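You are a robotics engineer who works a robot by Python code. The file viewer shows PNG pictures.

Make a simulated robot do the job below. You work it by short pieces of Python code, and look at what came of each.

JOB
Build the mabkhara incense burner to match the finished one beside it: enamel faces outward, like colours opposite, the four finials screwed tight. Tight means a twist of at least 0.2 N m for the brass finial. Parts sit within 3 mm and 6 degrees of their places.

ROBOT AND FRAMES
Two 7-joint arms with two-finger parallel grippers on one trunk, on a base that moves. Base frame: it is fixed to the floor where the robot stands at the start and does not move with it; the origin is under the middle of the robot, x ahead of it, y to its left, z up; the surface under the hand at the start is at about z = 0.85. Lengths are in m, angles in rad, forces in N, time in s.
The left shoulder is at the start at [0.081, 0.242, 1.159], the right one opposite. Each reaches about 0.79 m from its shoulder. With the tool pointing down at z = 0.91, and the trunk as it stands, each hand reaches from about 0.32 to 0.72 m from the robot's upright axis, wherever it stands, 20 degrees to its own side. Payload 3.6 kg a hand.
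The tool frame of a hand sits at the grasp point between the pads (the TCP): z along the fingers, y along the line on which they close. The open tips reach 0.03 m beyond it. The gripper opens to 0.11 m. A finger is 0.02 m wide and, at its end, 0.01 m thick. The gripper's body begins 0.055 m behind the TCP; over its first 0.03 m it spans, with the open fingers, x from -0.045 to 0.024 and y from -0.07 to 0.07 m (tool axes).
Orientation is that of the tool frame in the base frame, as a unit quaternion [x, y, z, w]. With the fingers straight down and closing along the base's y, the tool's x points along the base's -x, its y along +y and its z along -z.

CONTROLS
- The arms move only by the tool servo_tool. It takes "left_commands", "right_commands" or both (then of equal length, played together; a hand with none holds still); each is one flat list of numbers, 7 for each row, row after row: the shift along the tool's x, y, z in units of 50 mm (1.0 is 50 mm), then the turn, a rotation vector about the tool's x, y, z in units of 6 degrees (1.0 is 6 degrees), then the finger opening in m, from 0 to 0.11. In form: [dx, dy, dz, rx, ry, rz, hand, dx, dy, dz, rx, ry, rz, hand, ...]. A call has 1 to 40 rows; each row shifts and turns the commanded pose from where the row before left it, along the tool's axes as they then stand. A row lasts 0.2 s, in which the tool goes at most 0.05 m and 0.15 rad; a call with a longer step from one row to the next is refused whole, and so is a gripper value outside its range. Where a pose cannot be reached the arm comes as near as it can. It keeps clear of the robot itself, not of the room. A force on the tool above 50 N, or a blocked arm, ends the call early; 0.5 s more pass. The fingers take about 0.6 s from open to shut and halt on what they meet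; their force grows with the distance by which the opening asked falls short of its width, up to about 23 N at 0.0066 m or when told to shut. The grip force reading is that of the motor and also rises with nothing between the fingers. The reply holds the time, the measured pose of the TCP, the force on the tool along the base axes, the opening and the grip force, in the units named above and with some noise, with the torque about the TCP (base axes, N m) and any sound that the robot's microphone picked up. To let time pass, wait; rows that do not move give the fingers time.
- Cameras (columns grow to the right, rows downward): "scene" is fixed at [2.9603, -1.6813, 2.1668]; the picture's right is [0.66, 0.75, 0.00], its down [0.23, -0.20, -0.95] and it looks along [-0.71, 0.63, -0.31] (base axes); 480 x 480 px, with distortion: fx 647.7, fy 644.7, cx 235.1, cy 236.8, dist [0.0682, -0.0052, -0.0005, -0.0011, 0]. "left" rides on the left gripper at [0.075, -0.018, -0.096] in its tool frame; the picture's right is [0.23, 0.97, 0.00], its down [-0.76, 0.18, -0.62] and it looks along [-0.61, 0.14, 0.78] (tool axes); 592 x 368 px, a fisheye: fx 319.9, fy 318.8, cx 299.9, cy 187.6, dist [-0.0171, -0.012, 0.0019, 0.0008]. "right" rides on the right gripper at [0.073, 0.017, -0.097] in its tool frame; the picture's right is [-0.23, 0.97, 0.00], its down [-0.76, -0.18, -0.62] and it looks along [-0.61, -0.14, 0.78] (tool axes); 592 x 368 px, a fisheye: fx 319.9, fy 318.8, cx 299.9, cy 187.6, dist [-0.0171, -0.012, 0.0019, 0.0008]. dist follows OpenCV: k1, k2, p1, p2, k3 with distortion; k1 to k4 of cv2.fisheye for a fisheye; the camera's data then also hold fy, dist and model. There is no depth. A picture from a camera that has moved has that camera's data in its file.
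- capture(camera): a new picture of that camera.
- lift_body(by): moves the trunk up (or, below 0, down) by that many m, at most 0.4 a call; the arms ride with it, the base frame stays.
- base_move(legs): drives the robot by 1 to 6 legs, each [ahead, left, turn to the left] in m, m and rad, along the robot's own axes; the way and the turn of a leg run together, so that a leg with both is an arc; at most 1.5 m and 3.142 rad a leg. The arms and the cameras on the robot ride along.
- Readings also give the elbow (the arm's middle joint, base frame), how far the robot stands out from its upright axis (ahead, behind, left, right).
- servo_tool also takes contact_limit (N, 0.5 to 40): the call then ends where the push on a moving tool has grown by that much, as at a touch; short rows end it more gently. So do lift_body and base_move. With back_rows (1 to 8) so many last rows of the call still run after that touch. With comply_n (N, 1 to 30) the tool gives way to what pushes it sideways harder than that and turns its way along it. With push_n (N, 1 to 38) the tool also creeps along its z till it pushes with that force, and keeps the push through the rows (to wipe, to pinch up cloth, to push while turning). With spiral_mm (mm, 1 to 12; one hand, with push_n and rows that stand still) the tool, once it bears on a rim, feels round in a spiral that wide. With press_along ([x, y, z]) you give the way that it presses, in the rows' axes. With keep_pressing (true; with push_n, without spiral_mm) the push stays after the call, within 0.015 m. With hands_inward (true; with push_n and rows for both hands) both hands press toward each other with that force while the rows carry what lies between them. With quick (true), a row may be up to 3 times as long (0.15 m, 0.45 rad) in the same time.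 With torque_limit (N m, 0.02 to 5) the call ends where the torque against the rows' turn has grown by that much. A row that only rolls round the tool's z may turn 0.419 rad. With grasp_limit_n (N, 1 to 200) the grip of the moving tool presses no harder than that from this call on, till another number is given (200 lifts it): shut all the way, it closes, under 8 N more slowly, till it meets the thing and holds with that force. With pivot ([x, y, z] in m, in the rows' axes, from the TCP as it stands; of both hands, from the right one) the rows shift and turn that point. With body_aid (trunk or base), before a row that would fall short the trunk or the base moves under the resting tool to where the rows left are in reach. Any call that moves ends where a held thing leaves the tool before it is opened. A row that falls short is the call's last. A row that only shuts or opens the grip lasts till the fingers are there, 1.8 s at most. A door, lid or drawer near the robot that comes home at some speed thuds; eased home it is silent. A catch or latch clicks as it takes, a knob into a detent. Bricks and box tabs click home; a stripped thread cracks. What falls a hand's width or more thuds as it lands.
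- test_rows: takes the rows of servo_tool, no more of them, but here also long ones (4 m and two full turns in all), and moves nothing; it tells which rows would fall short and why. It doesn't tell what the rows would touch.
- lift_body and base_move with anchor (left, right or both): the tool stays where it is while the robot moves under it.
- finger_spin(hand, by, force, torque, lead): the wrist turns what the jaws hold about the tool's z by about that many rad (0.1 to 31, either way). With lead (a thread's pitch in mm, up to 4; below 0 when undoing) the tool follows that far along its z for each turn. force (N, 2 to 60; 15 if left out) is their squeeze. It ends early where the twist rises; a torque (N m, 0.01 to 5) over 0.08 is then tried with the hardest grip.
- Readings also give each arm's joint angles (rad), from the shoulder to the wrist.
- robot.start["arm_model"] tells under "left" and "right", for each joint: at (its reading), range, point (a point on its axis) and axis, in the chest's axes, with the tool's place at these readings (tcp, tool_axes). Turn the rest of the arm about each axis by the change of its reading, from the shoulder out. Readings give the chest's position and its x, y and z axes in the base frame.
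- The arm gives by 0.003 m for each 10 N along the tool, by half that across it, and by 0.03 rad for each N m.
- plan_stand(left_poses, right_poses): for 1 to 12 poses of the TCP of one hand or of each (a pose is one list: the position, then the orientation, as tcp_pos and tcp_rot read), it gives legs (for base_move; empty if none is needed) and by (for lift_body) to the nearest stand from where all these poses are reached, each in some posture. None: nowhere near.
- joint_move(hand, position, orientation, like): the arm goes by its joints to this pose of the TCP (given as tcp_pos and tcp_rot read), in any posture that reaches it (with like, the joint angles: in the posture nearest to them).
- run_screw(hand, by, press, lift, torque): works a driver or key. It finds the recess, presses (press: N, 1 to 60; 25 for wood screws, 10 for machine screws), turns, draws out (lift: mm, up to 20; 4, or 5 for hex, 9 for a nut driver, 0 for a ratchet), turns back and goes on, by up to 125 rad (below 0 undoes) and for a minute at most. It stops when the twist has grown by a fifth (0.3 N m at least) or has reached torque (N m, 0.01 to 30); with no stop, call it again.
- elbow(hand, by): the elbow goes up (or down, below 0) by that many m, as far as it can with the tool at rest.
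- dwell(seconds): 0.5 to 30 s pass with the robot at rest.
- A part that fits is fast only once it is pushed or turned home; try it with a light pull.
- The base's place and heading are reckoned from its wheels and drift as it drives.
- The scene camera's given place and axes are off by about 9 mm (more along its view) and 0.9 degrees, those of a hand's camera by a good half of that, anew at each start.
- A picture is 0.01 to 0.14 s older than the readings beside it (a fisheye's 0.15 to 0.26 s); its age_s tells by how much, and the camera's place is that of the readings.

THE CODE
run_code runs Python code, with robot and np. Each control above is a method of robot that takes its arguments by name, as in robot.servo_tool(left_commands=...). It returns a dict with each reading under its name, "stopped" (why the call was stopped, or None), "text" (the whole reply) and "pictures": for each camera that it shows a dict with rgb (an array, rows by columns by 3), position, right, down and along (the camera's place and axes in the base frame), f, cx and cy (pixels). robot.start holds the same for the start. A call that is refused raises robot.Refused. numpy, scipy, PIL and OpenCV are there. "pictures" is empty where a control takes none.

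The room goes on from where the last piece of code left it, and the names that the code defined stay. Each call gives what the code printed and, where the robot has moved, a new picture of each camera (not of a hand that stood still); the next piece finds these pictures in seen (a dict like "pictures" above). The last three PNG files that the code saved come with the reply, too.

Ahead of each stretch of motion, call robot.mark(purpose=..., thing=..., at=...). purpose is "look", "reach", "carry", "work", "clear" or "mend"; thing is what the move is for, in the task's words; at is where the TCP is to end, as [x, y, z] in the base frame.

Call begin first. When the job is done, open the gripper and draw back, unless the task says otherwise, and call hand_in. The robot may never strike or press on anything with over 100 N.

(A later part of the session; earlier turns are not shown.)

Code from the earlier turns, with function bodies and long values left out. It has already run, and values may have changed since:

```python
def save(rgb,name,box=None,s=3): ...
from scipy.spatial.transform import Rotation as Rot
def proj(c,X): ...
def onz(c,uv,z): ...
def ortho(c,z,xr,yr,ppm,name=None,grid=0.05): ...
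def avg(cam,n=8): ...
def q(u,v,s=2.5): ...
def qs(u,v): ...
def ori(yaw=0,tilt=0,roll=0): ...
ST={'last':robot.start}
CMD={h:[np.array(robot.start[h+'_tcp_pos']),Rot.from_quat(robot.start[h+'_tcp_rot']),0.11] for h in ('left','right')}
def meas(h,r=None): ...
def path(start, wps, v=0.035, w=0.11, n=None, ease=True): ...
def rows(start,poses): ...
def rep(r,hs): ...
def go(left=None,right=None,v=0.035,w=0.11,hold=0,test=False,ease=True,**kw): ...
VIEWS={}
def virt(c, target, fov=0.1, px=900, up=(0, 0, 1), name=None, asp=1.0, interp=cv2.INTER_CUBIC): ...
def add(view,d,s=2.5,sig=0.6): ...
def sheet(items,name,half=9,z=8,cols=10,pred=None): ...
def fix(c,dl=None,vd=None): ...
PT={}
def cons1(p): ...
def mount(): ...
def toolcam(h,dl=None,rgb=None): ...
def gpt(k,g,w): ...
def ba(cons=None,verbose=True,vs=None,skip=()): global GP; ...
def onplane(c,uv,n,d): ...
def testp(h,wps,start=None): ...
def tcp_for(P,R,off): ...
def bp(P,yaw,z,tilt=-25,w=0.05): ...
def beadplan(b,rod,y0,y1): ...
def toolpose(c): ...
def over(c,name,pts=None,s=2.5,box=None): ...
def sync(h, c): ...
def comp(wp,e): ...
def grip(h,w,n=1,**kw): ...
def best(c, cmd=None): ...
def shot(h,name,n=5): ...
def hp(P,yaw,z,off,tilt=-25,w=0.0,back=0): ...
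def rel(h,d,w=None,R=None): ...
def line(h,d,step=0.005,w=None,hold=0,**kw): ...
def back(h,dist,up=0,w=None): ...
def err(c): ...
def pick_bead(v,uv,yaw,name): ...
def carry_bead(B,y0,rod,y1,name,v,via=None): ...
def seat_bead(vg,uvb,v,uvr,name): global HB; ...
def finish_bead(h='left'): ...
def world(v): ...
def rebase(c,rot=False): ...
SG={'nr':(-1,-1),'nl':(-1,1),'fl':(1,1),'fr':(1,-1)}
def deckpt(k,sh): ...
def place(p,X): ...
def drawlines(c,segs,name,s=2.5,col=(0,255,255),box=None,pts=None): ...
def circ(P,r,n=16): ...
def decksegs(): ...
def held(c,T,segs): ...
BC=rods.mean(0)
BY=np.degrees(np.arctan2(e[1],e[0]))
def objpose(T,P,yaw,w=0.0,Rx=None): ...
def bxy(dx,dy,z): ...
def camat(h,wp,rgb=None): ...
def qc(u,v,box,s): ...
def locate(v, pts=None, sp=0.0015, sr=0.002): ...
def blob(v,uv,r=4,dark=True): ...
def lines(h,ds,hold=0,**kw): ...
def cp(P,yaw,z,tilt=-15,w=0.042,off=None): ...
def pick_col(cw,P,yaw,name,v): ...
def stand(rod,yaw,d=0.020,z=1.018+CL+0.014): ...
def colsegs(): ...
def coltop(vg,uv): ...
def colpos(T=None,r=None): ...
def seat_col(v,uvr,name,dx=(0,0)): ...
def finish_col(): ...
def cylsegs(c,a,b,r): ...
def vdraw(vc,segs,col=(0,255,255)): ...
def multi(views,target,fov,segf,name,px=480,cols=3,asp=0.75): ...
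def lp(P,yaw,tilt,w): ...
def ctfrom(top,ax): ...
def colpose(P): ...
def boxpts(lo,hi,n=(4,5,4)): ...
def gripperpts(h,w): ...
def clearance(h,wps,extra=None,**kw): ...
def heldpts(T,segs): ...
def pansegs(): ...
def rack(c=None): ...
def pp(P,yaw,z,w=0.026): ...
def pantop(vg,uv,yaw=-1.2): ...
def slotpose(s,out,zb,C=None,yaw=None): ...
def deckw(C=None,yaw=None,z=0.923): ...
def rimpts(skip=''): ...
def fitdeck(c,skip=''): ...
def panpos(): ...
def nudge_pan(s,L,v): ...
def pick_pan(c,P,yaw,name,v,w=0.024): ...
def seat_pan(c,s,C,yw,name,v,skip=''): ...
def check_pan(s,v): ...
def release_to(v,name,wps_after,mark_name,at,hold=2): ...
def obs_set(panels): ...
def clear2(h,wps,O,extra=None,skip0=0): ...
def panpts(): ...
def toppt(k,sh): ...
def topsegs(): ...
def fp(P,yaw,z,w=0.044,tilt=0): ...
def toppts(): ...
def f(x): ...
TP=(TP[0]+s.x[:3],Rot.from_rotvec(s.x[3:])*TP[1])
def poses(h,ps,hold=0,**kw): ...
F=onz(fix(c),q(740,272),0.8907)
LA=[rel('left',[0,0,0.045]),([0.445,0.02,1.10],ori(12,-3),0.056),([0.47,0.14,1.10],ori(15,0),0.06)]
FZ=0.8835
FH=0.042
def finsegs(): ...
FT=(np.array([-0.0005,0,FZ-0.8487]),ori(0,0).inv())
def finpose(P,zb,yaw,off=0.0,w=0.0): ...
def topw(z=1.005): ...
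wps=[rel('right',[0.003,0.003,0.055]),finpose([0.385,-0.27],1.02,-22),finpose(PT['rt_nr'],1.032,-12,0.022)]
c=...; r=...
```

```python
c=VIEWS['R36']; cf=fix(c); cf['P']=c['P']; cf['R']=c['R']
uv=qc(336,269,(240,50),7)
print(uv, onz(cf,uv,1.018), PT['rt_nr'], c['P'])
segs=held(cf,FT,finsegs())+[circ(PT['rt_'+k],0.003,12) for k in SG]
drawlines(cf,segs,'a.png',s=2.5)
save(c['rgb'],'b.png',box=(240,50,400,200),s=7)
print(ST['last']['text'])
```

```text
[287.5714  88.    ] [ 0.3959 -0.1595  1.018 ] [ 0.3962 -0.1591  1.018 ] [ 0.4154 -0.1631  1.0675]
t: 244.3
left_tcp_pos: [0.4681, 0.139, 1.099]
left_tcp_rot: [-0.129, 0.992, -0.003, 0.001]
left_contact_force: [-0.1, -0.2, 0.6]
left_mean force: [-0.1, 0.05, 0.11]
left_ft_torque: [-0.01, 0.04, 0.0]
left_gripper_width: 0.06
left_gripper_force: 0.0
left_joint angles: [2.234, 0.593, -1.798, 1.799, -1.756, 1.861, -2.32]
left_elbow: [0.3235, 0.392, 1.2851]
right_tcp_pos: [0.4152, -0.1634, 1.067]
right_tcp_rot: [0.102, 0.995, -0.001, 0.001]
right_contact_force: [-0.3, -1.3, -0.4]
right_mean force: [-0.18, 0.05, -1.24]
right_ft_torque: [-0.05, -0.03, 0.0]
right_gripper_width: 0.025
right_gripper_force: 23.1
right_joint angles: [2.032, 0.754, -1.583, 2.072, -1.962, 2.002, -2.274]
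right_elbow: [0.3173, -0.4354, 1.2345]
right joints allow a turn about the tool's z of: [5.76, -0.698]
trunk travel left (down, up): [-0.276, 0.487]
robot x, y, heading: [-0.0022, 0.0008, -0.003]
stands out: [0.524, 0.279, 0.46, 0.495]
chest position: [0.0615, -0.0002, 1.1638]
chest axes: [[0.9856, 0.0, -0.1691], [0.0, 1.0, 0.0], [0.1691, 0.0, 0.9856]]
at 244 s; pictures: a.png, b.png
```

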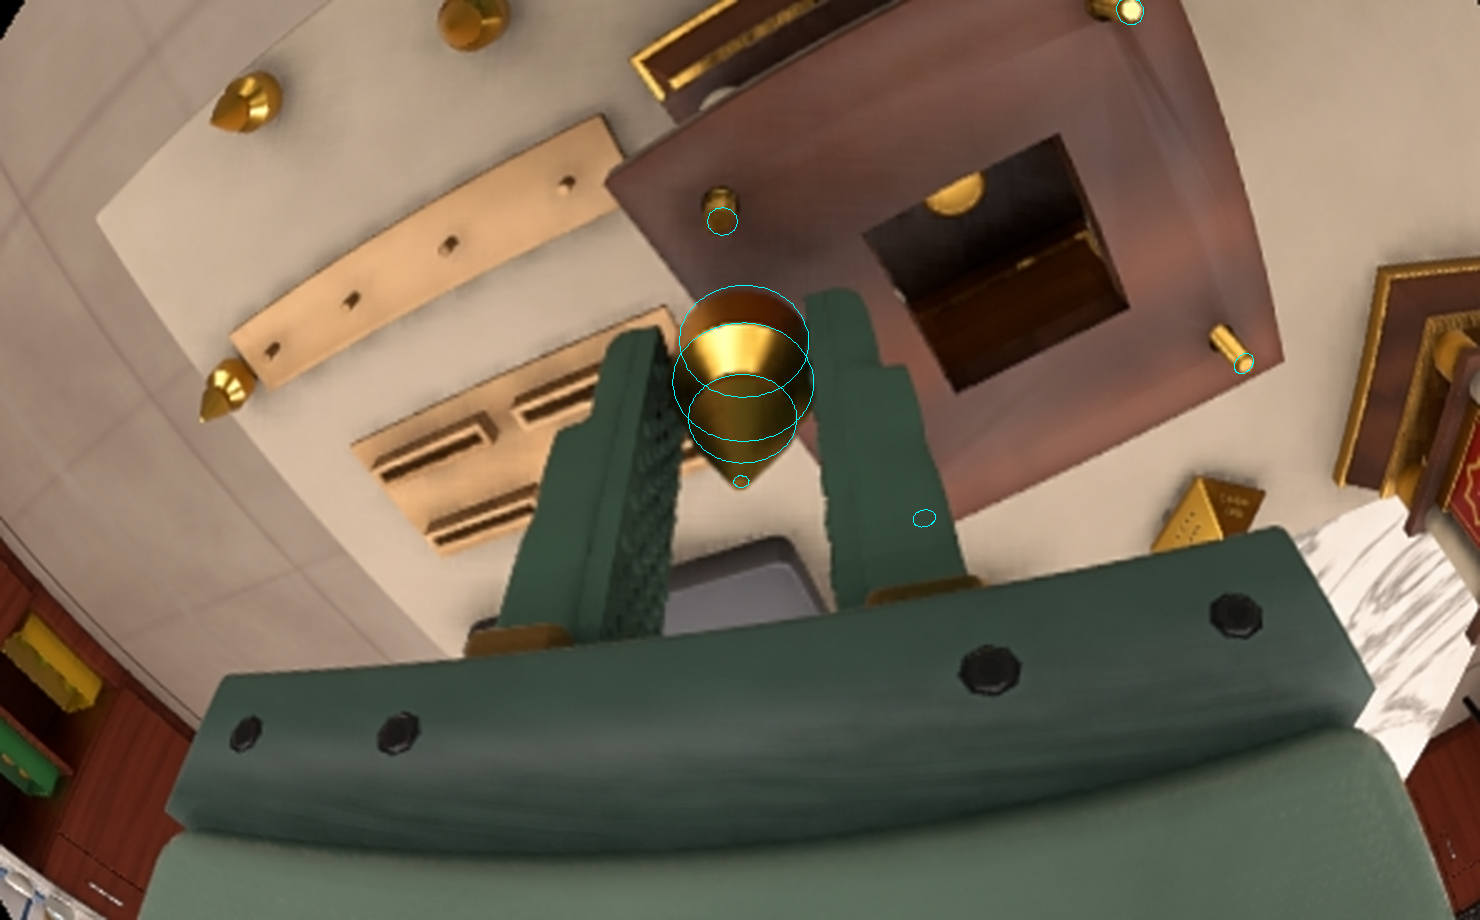

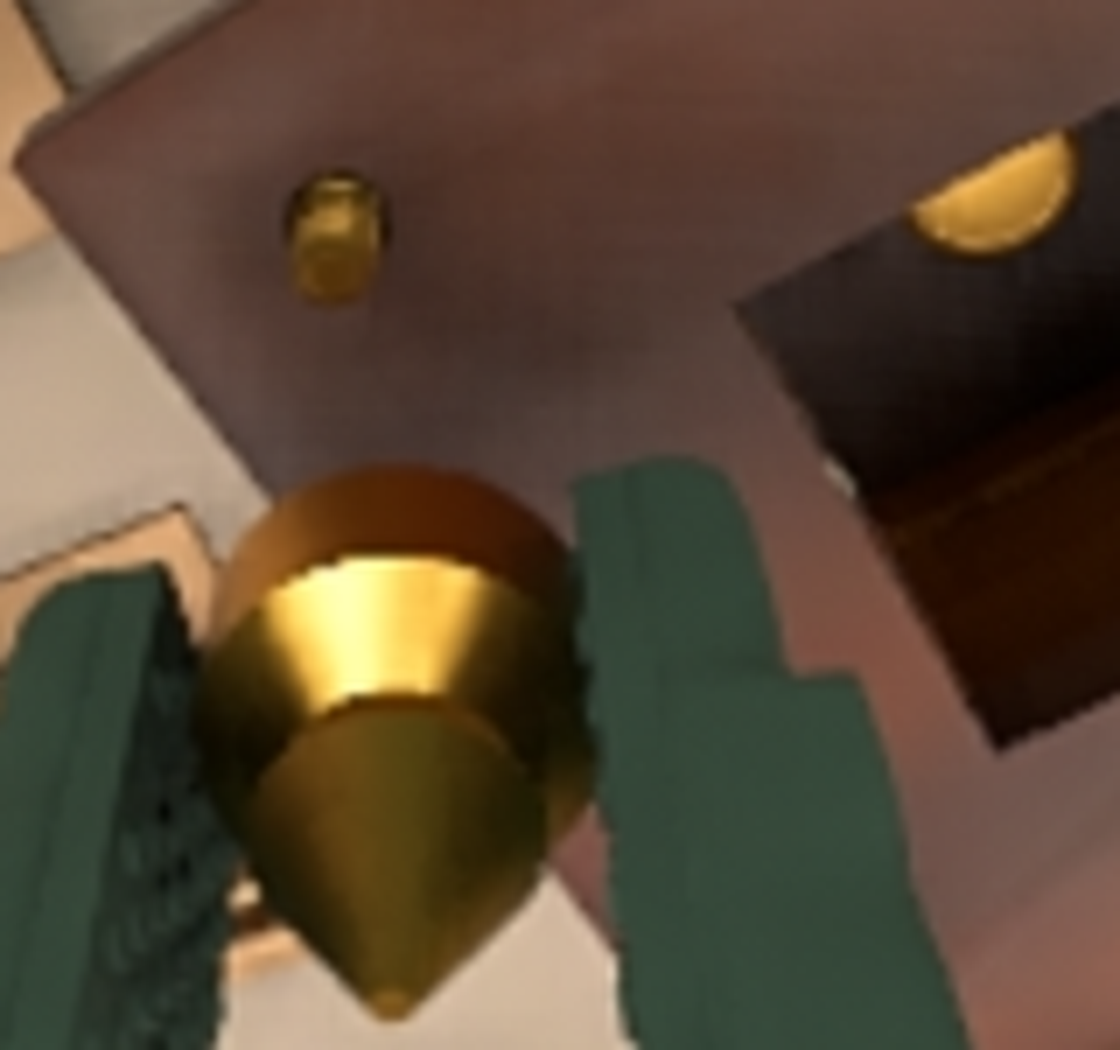

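```python
rebase(VIEWS['R36'])
ROD=np.array([0.3960,-0.1594,1.018])
tg=finpose(ROD,1.0215,-12)
print(tg[0])
robot.mark(purpose='carry',thing='first finial onto the near right rod',at=[0.3955,-0.1593,1.050])
r=go(right=[(tg[0]+[0.003,-0.0005,0.004],tg[1],0.0),tg],v=0.008,hold=1)
r=line('right',[0,0,-0.010],step=0.001,hold=2,contact_limit=4)
c=shot('right','R37'); cf=fix(c); cf['P']=c['P']; cf['R']=c['R']
print(c['P'])
drawlines(cf,held(cf,FT,finsegs())+[circ(PT['rt_'+k],0.003,12) for k in SG],'a.png',s=2.5)
```

```text
[ 0.3955 -0.1593  1.0563]
right p [ 0.3954 -0.161   1.0555] err mm [-0.1 -1.7 -0.8] deg [-0.13 -0.1   0.29] F [-0.3, 1.0, -0.8] T [0.02, 0.0, 0.0] w 0.025 g 22.9
t 245.4 stopped None
  >> right joints allow a turn about the tool's z of: [5.76, -0.873]
right p [ 0.3961 -0.1611  1.0454] err mm [ 0.6 -1.8 -0.9] deg [-0.13 -0.1   0.29] F [1.3, -1.2, -0.3] T [0.01, -0.02, 0.03] w 0.025 g 23.2
t 248.0 stopped None
  >> right joints allow a turn about the tool's z of: [5.76, -0.873]
R37 pose-cmd mm [ 0.9 -0.9 -0.9] deg [-0.11 -0.11  0.21]
[ 0.3964 -0.1602  1.0454]
at 248 s; pictures: scene, right, a.png
```

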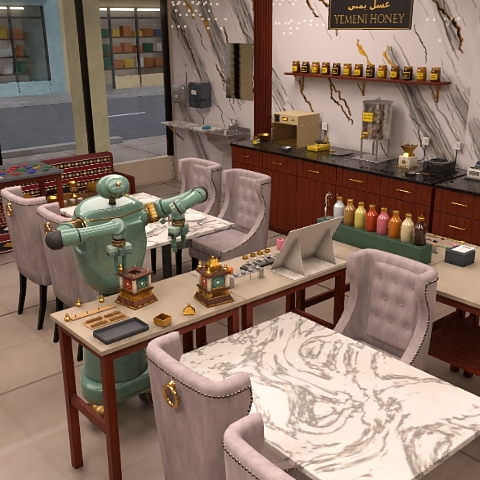

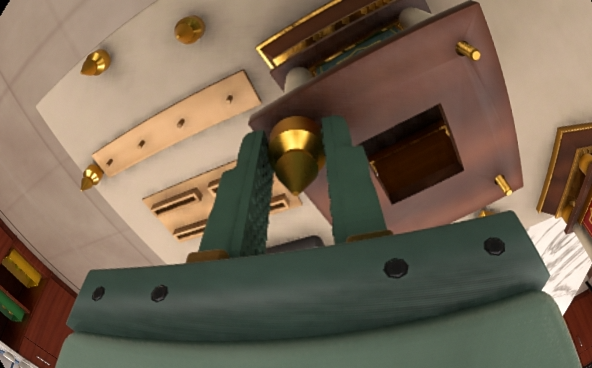

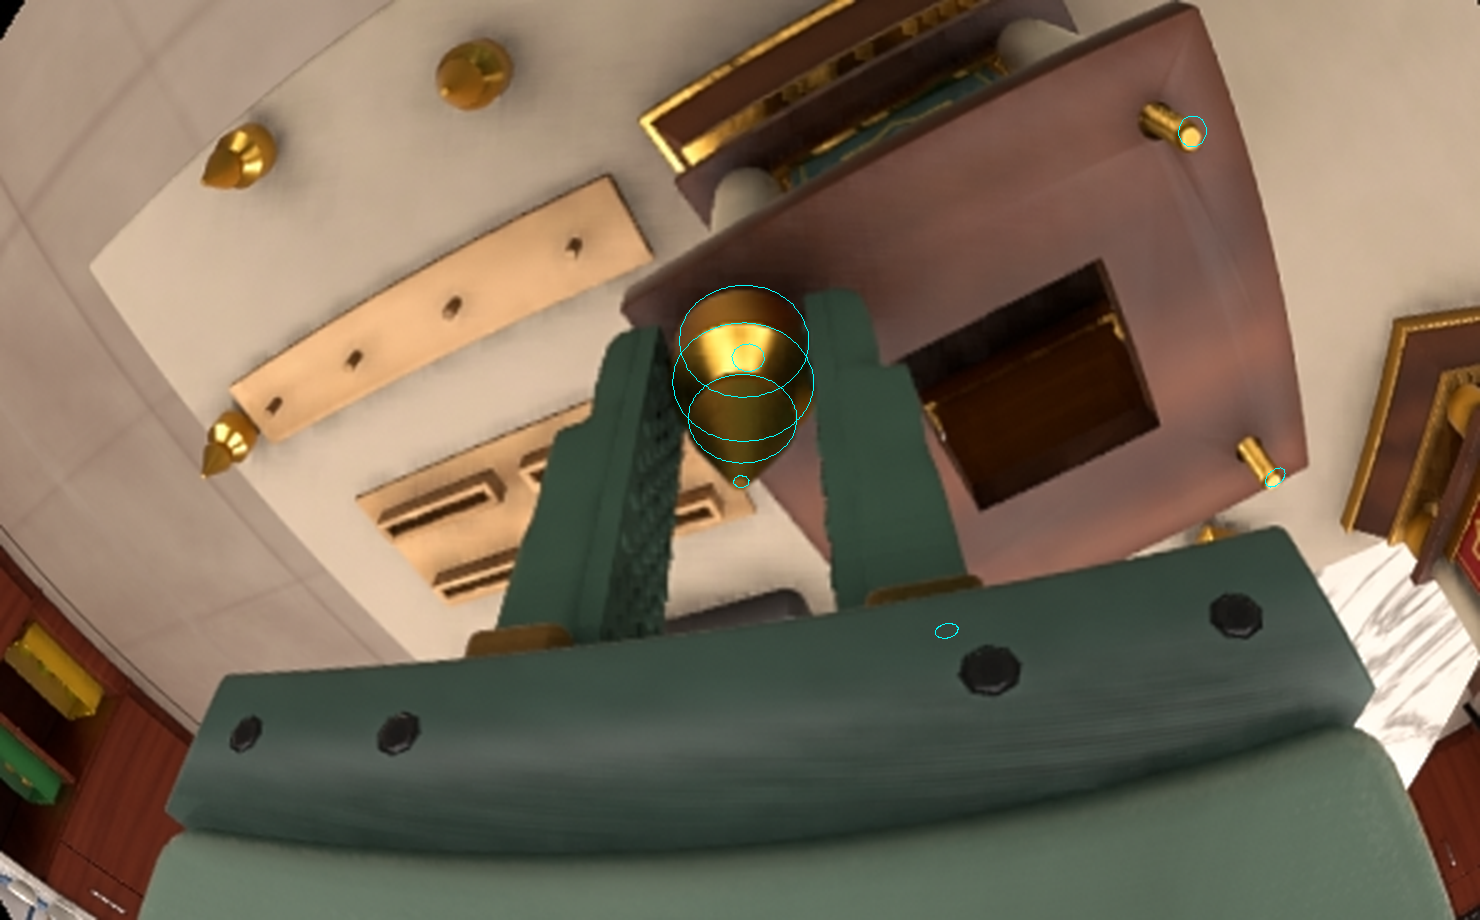

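```python
print(ST['last']['text'].split('right_tcp_pos')[1][:300])
r=line('right',[-0.0004,0.0004,-0.007],step=0.0008,hold=2,contact_limit=3)
print(r['text'].split('right_tcp_pos')[1][:300])
c=shot('right','R38'); cf=fix(c); cf['P']=c['P']; cf['R']=c['R']
print(c['P'])
drawlines(cf,held(cf,FT,finsegs())+[circ(PT['rt_'+k],0.003,12) for k in SG],'a.png',s=2.5)
```

```text
: [0.3961, -0.1611, 1.0454]
right_tcp_rot: [0.102, 0.995, -0.001, 0.001]
right_contact_force: [1.3, -1.2, -0.3]
right_mean force: [0.07, -0.11, -0.42]
right_ft_torque: [0.01, -0.02, 0.03]
right_gripper_width: 0.025
right_gripper_force: 23.2
right_joint angles: [1.984, 0.768, -1.58, 2.166, -1.983, 1.
right p [ 0.3961 -0.1589  1.0437] err mm [ 1.  -0.   4.4] deg [-0.01 -0.11  0.29] F [0.1, 1.6, -0.7] T [0.04, -0.02, -0.01] w 0.025 g 23.4
t 249.6 stopped stopped in row 6 (right hand): the force on the tool changed by as much as was asked; the commanded pose now lies on the row's line, as far along as the tool got
  >> right joints allow a turn about the tool's z of: [5.76, -0.873] | stopped in row 6 (right hand): the force on the tool changed by as much as was asked; the commanded pose now lies on the row's line, as far along as the tool got
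: [0.3961, -0.1589, 1.0437]
right_tcp_rot: [0.102, 0.995, 0.0, 0.001]
right_contact_force: [0.1, 1.6, -0.7]
right_ft_torque: [0.04, -0.02, -0.01]
right_gripper_width: 0.025
right_gripper_force: 23.4
right_joint angles: [1.979, 0.771, -1.581, 2.168, -1.986, 1.958, -2.176]
right_elbow: [0.3166, -0.436
R38 pose-cmd mm [-0.  -0.1 -0.4] deg [-0.04 -0.11  0.23]
[ 0.3961 -0.159   1.0433]
at 250 s; pictures: scene, a.png
```

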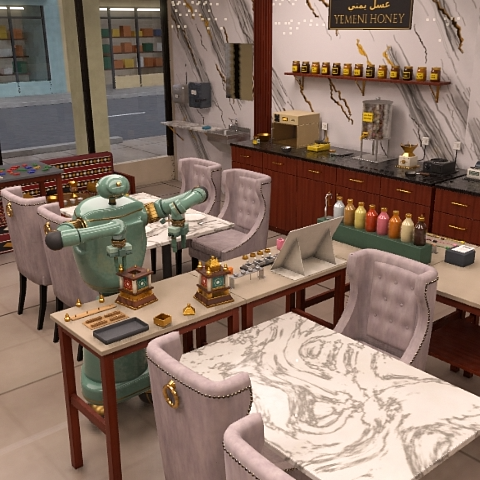

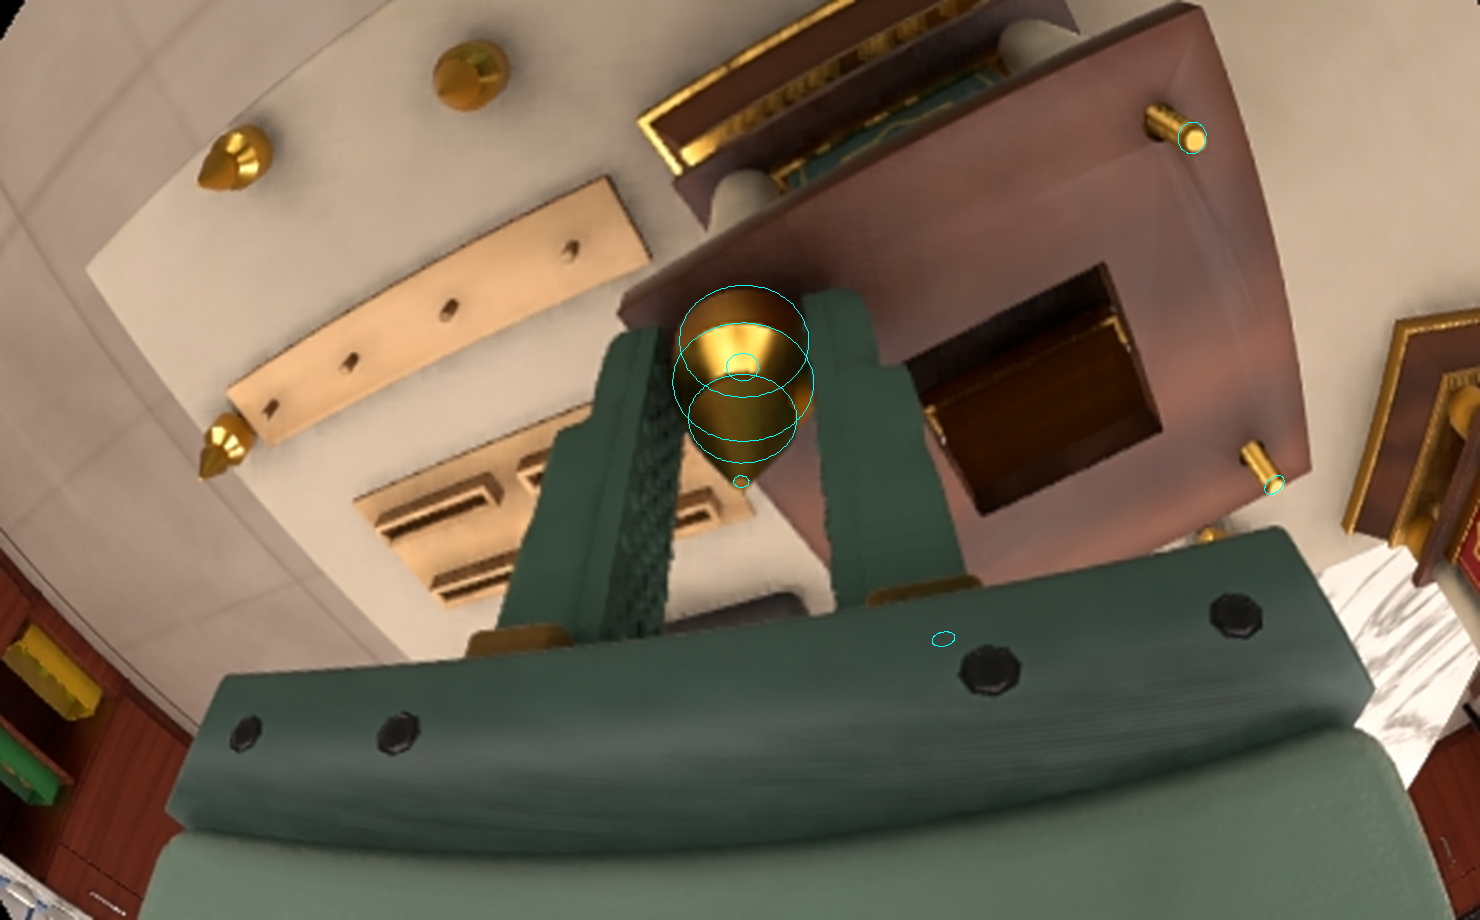

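```python
robot.mark(purpose='work',thing='screw the first finial tight',at=[0.396,-0.159,1.040])
r=robot.finger_spin(hand='right',by=24,force=15,torque=0.3,lead=1.25)
ST['last']=r
print(r['text'])
```

```text
t: 316.5
left_tcp_pos: [0.4682, 0.139, 1.0988]
left_tcp_rot: [-0.129, 0.992, -0.002, 0.001]
left_contact_force: [0.1, 0.4, -0.3]
left_mean force: [-0.16, 0.1, -0.19]
left_ft_torque: [-0.03, 0.0, 0.02]
left_gripper_width: 0.06
left_gripper_force: 0.1
left_joint angles: [2.234, 0.593, -1.798, 1.799, -1.756, 1.861, -2.32]
left_elbow: [0.3235, 0.392, 1.2851]
right_tcp_pos: [0.3963, -0.1588, 1.0401]
right_tcp_rot: [-0.436, 0.9, -0.005, 0.001]
right_contact_force: [-0.1, -0.1, 0.2]
right_mean force: [-0.16, -0.47, -0.16]
right_ft_torque: [0.0, 0.0, 0.01]
right_gripper_width: 0.0399
right_gripper_force: 0.1
right_joint angles: [1.644, 0.721, -1.21, 2.169, -2.361, 2.375, 2.794]
right_elbow: [0.3334, -0.426, 1.1437]
trunk travel left (down, up): [-0.277, 0.486]
robot x, y, heading: [-0.0022, 0.0008, -0.003]
stands out: [0.524, 0.279, 0.46, 0.498]
chest position: [0.0616, -0.0002, 1.1638]
chest axes: [[0.9856, 0.0, -0.1692], [0.0, 1.0, 0.0], [0.1692, 0.0, 0.9856]]
fingers rolled: 23.998
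strokes: 8
at 317 s; pictures: scene, right
```

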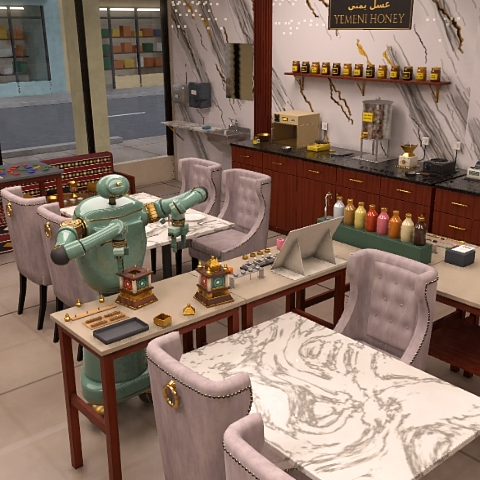

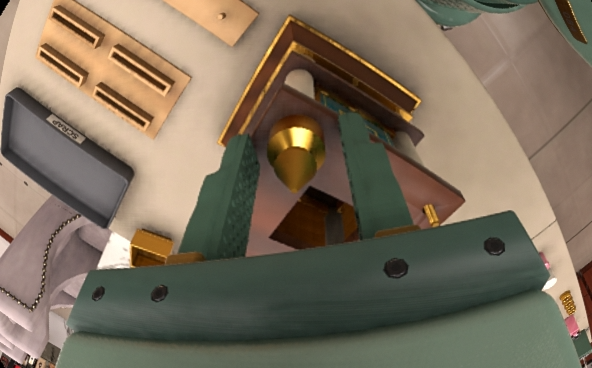

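```python
def sync(h):
    p,R=meas(h); CMD[h]=[p,R,ST['last'][h+'_gripper_width']]
sync('right')
c=shot('right','R39'); cf=fix(c); cf['P']=c['P']; cf['R']=c['R']
print(c['P'], c['R'].as_rotvec())
def finw(P,zb): return [np.array(s)+[P[0],P[1],zb] for s in finsegs()]
drawlines(cf,finw(ROD,1.005)+[circ(PT['rt_'+k],0.003,12) for k in SG]+topw(0.995),'a.png',s=2.5)
drawlines(cf,finw(ROD,1.005),'b.png',s=8,box=(240,80,360,210))
save(c['rgb'],'c.png',box=(240,80,360,210),s=8)
```

```text
R39 pose-cmd mm [0.3 0.2 0.2] deg [ 0.01  0.02 -0.04]
[ 0.3966 -0.1586  1.0403] [-1.3679  2.8262 -0.0152]
at 317 s; pictures: a.png, b.png, c.png
```

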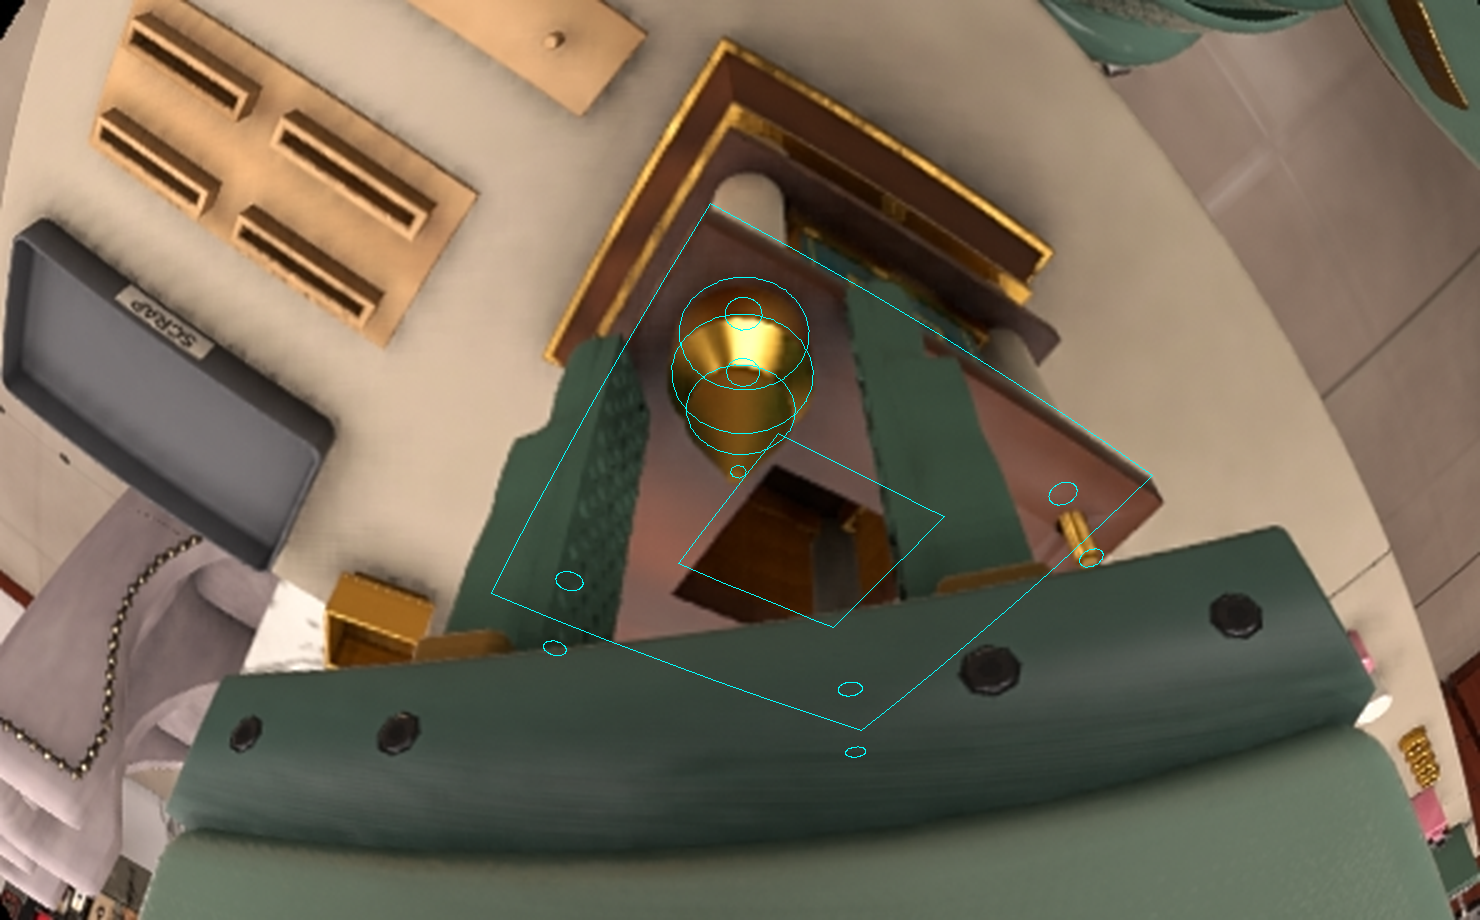

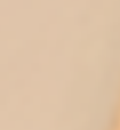

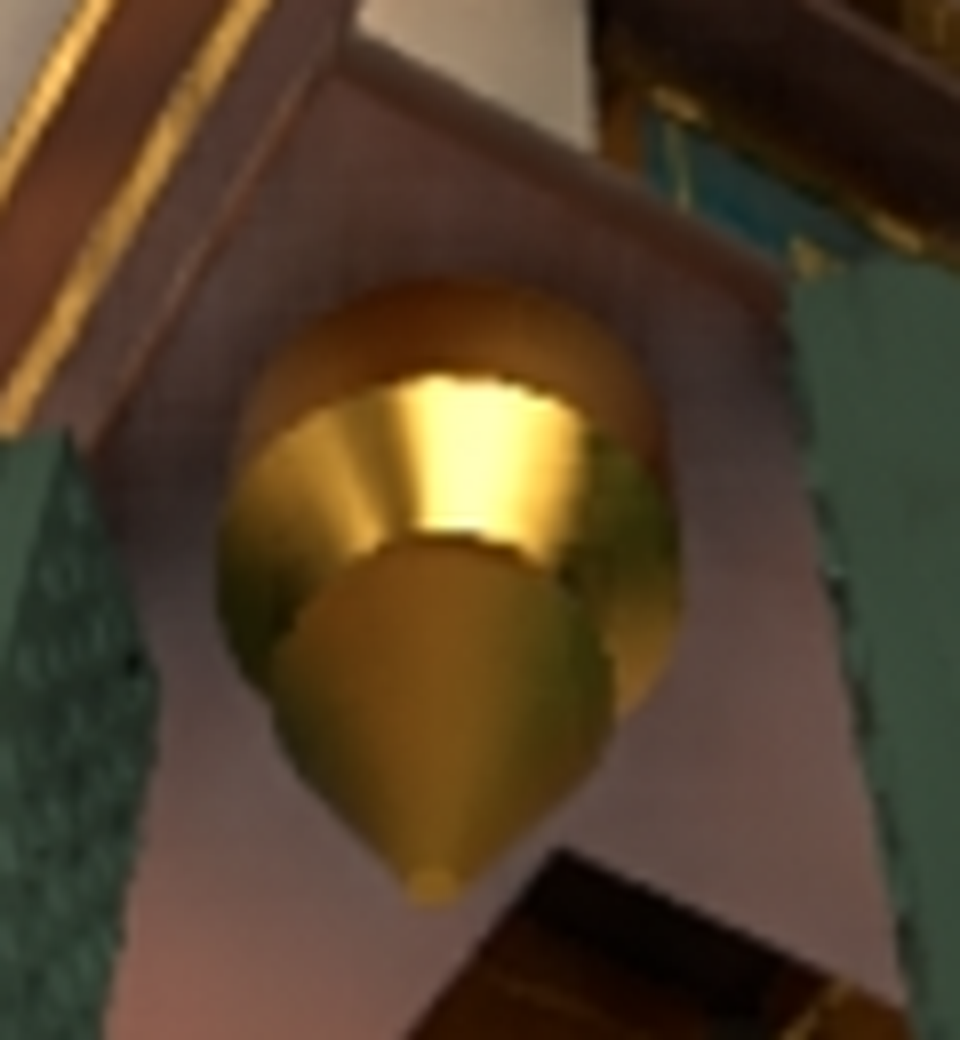

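```python
r=robot.finger_spin(hand='right',by=12,force=20,torque=0.3,lead=1.0)
ST['last']=r
print('\n'.join(l for l in r['text'].split('\n') if not l.startswith('left')))
sync('right')
c=shot('right','R40'); cf=fix(c); cf['P']=c['P']; cf['R']=c['R']
drawlines(cf,finw(ROD,1.005)+[circ(PT['rt_'+k],0.003,12) for k in SG]+topw(1.005),'a.png',s=2.5)
```

```text
t: 360.0
right_tcp_pos: [0.398, -0.1576, 1.0409]
right_tcp_rot: [-0.536, 0.844, -0.003, -0.008]
right_contact_force: [0.8, 0.1, -0.3]
right_mean force: [-0.25, -0.15, -0.47]
right_ft_torque: [0.01, -0.02, 0.0]
right_gripper_width: 0.0392
right_gripper_force: 0.0
right_joint angles: [1.696, 0.728, -1.267, 2.154, -2.288, 2.314, 2.599]
right_elbow: [0.3306, -0.4293, 1.1576]
trunk travel left (down, up): [-0.277, 0.486]
robot x, y, heading: [-0.0022, 0.0008, -0.003]
stands out: [0.524, 0.279, 0.46, 0.498]
chest position: [0.0616, -0.0002, 1.1638]
chest axes: [[0.9856, 0.0, -0.1692], [0.0, 1.0, 0.0001], [0.1692, -0.0001, 0.9856]]
fingers rolled: 8.901
strokes: 5
stopped: the twist at the wrist rose to the torque asked for
R40 pose-cmd mm [-0.4 -0.5  0.1] deg [-0.03  0.03 -0.06]
at 360 s; pictures: scene, right, a.png
```

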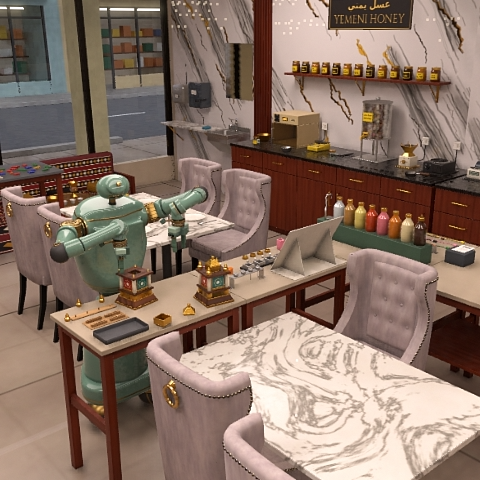

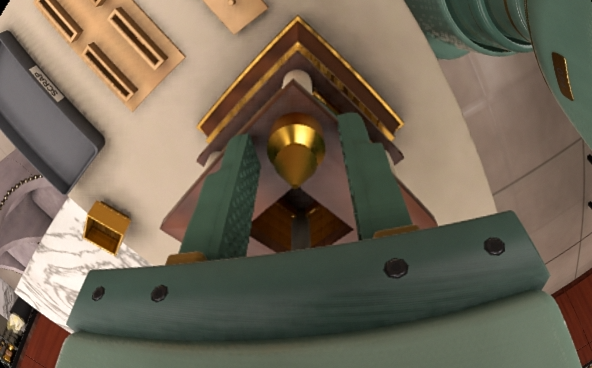

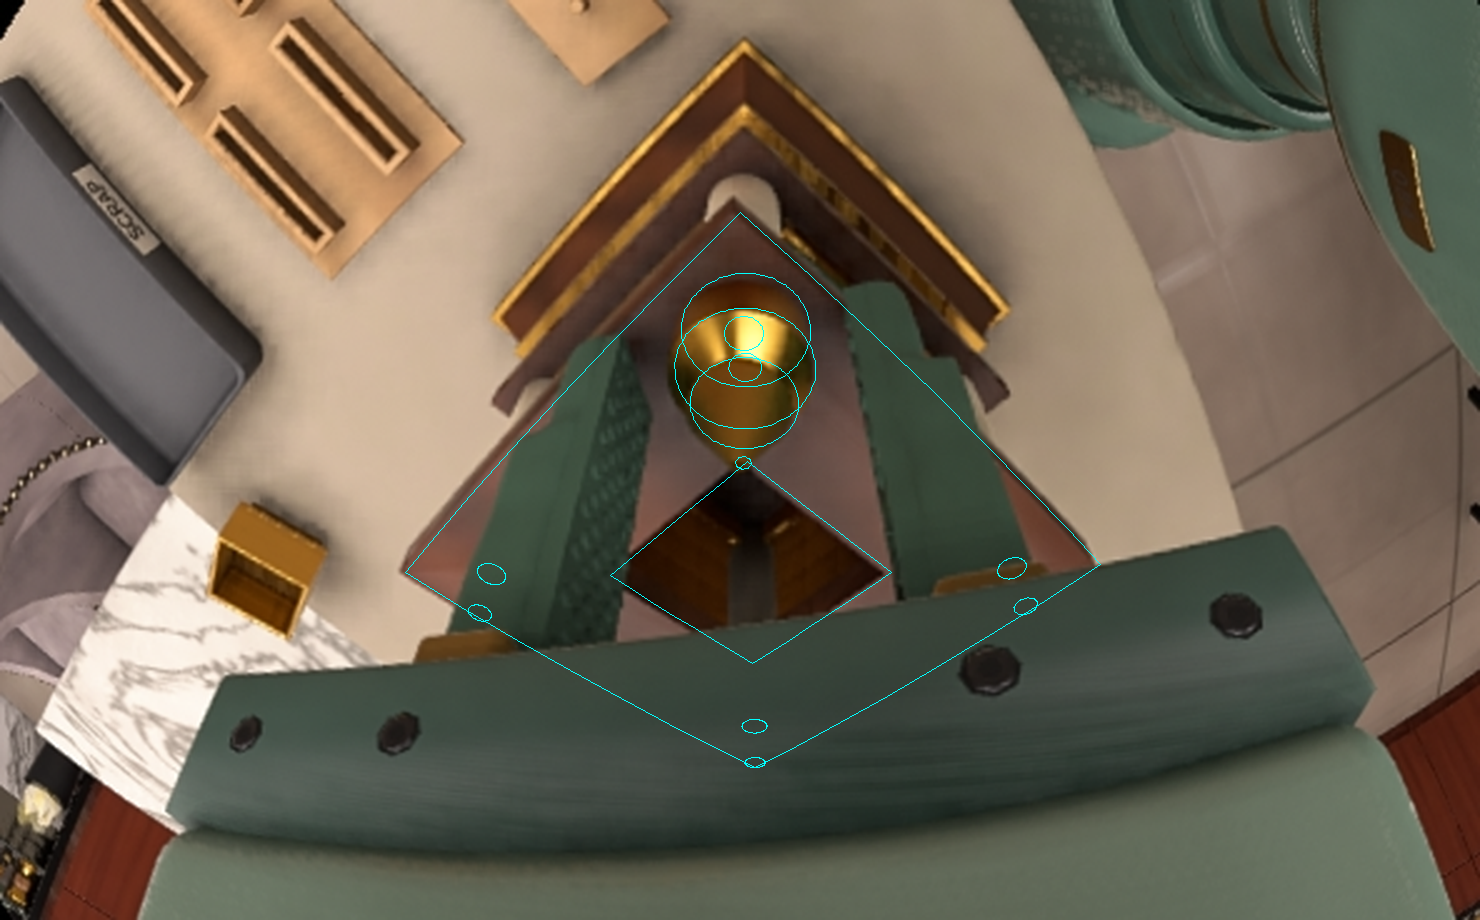

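```python
from scipy.spatial import cKDTree
pl,Rl=meas('left'); XL=pl+Rl.apply(gripperpts('left',0.06)); T=cKDTree(XL)
for k in ['fl','nl','fr']:
    ds=[]
    for yw in range(0,360,15):
        X=np.r_[PT['rt_'+k][:2],1.04]+ori(yw).apply(gripperpts('right',0.04)); ds.append(T.query(X)[0].min())
    print(k,np.round(min(ds),3))
for h in ['left','right']:
    print(h,[ (j['range']) for j in robot.start['arm_model'][h]['joints']] if 'joints' in robot.start['arm_model'][h] else robot.start['arm_model'][h])
```

```text
fl 0.026
nl 0.058
fr 0.117
left {'at': [2.23524, 0.46164, -1.38108, 2.01114, -1.73032, 2.14169, -2.241], 'range': [[-1.15192, 2.96706], [-0.40143, 2.56563], [-2.56563, 2.56563], [0.03491, 2.51327], [-2.86234, 2.86234], [-2.86234, 2.86234], [-3.00197, 3.00197]], 'point': [[0.0194, 0.1738, 0.0002], [0.0194, 0.2418, 0.0002], [0.0853, 0.2835, 0.0519], [0.2459, 0.3551, 0.1847], [0.2586, 0.2652, 0.2177], [0.2401, 0.0722, 0.2457], [0.2495, 0.0721, 0.1915]], 'axis': [[0.0, -1.0, 0.0001], [-0.617, 0.0001, 0.787], [-0.7046, -0.4455, -0.5524], [0.6721, -0.169, -0.721], [0.0942, 0.9852, -0.1431], [0.5826, 0.5401, 0.6073], [-0.1705, 0.002, 0.9854]], 'slides': [False, False, False, False, False, False, False], 'tcp': [0.2725, 0.0718, 0.0585], 'tool_axes': [[-0.9854, -0.0019, -0.1705], [-0.0015, 1.0, -0.0023], [0.1705, -0.002, -0.9854]]}
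right {'at': [2.11551, 0.8882, -1.20812, 2.37557, -1.75423, 2.29354, -2.36161], 'range': [[-1.15192, 2.96706], [-0.40143, 2.56563], [-2.56563, 2.56563], [0.03491, 2.51327], [-2.86234, 2.86234], [-2.86234, 2.86234], [-3.00197, 3.00197]], 'point': [[0.0194, -0.1736, 0.0002], [0.0194, -0.2416, 0.0002], [0.0699, -0.3143, 0.0308], [0.2004, -0.4665, 0.1221], [0.2125, -0.3806, 0.1647], [0.1956, -0.191, 0.2108], [0.205, -0.191, 0.1566]], 'axis': [[0.0, -1.0, 0.0001], [0.5186, -0.0001, -0.855], [0.5393, -0.776, 0.3271], [-0.7202, -0.2237, 0.6567], [-0.0862, 0.9681, 0.2354], [-0.5154, 0.6157, -0.5961], [0.1701, 0.0008, -0.9854]], 'slides': [False, False, False, False, False, False, False], 'tcp': [0.228, -0.1909, 0.0235], 'tool_axes': [[-0.9854, -0.0005, -0.1701], [-0.0007, 1.0, 0.0007], [0.1701, 0.0008, -0.9854]]}
at 360 s; pictures: none, as the robot has not moved
```

```python
def visible(v,X):
    c=world(v); uv=proj(c,np.array(X)); d=np.array(X)-c['position']
    return (d@c['along']>0) and 15<uv[0]<577 and 10<uv[1]<(262-uv[0]*0.09 if c['hand']=='right' else 210+uv[0]*0.09), np.linalg.norm(d)
for nm,X in (('bowl',[0.71,-0.135,0.87]),('lid',[0.70,0.025,0.87]),('mtop',[0.675,0.186,1.04])):
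    print(nm,[(v,round(visible(v,X)[1],2)) for v in VIEWS if 'R' in VIEWS[v] and visible(v,X)[0]])
```

```text
bowl [('L0', np.float64(0.61)), ('L1', np.float64(0.52)), ('R1', np.float64(0.53)), ('L10', np.float64(0.44)), ('L13', np.float64(0.38)), ('L19', np.float64(0.46)), ('L20', np.float64(0.44)), ('L21', np.float64(0.43)), ('L23', np.float64(0.54)), ('R4', np.float64(0.42)), ('R5', np.float64(0.33)), ('R11', np.float64(0.46)), ('R12', np.float64(0.45)), ('R15', np.float64(0.31)), ('R32', np.float64(0.34)), ('R33', np.float64(0.34)), ('L30', np.float64(0.5)), ('R40', np.float64(0.46))]
lid [('L0', np.float64(0.58)), ('L1', np.float64(0.46)), ('R1', np.float64(0.59)), ('L10', np.float64(0.43)), ('L23', np.float64(0.46)), ('R14', np.float64(0.45)), ('R15', np.float64(0.39)), ('R32', np.float64(0.37)), ('R33', np.float64(0.38)), ('L30', np.float64(0.44)), ('R36', np.float64(0.49))]
mtop [('L1', np.float64(0.34))]
at 360 s; pictures: none, as the robot has not moved
```

```python
multi(['L1','L13','L30','R4','R5','R15','R32','R33','R40'],[0.71,-0.135,0.87],0.13,lambda c:[],'a.png')
multi(['L1','L10','L30','R14','R15','R32','R33','R36','L23'],[0.70,0.025,0.87],0.13,lambda c:[],'b.png')
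virt(world('L1'),[0.675,0.186,1.03],0.2,1000,name='c.png')
```

```text
at 360 s; pictures: a.png, b.png, c.png
```

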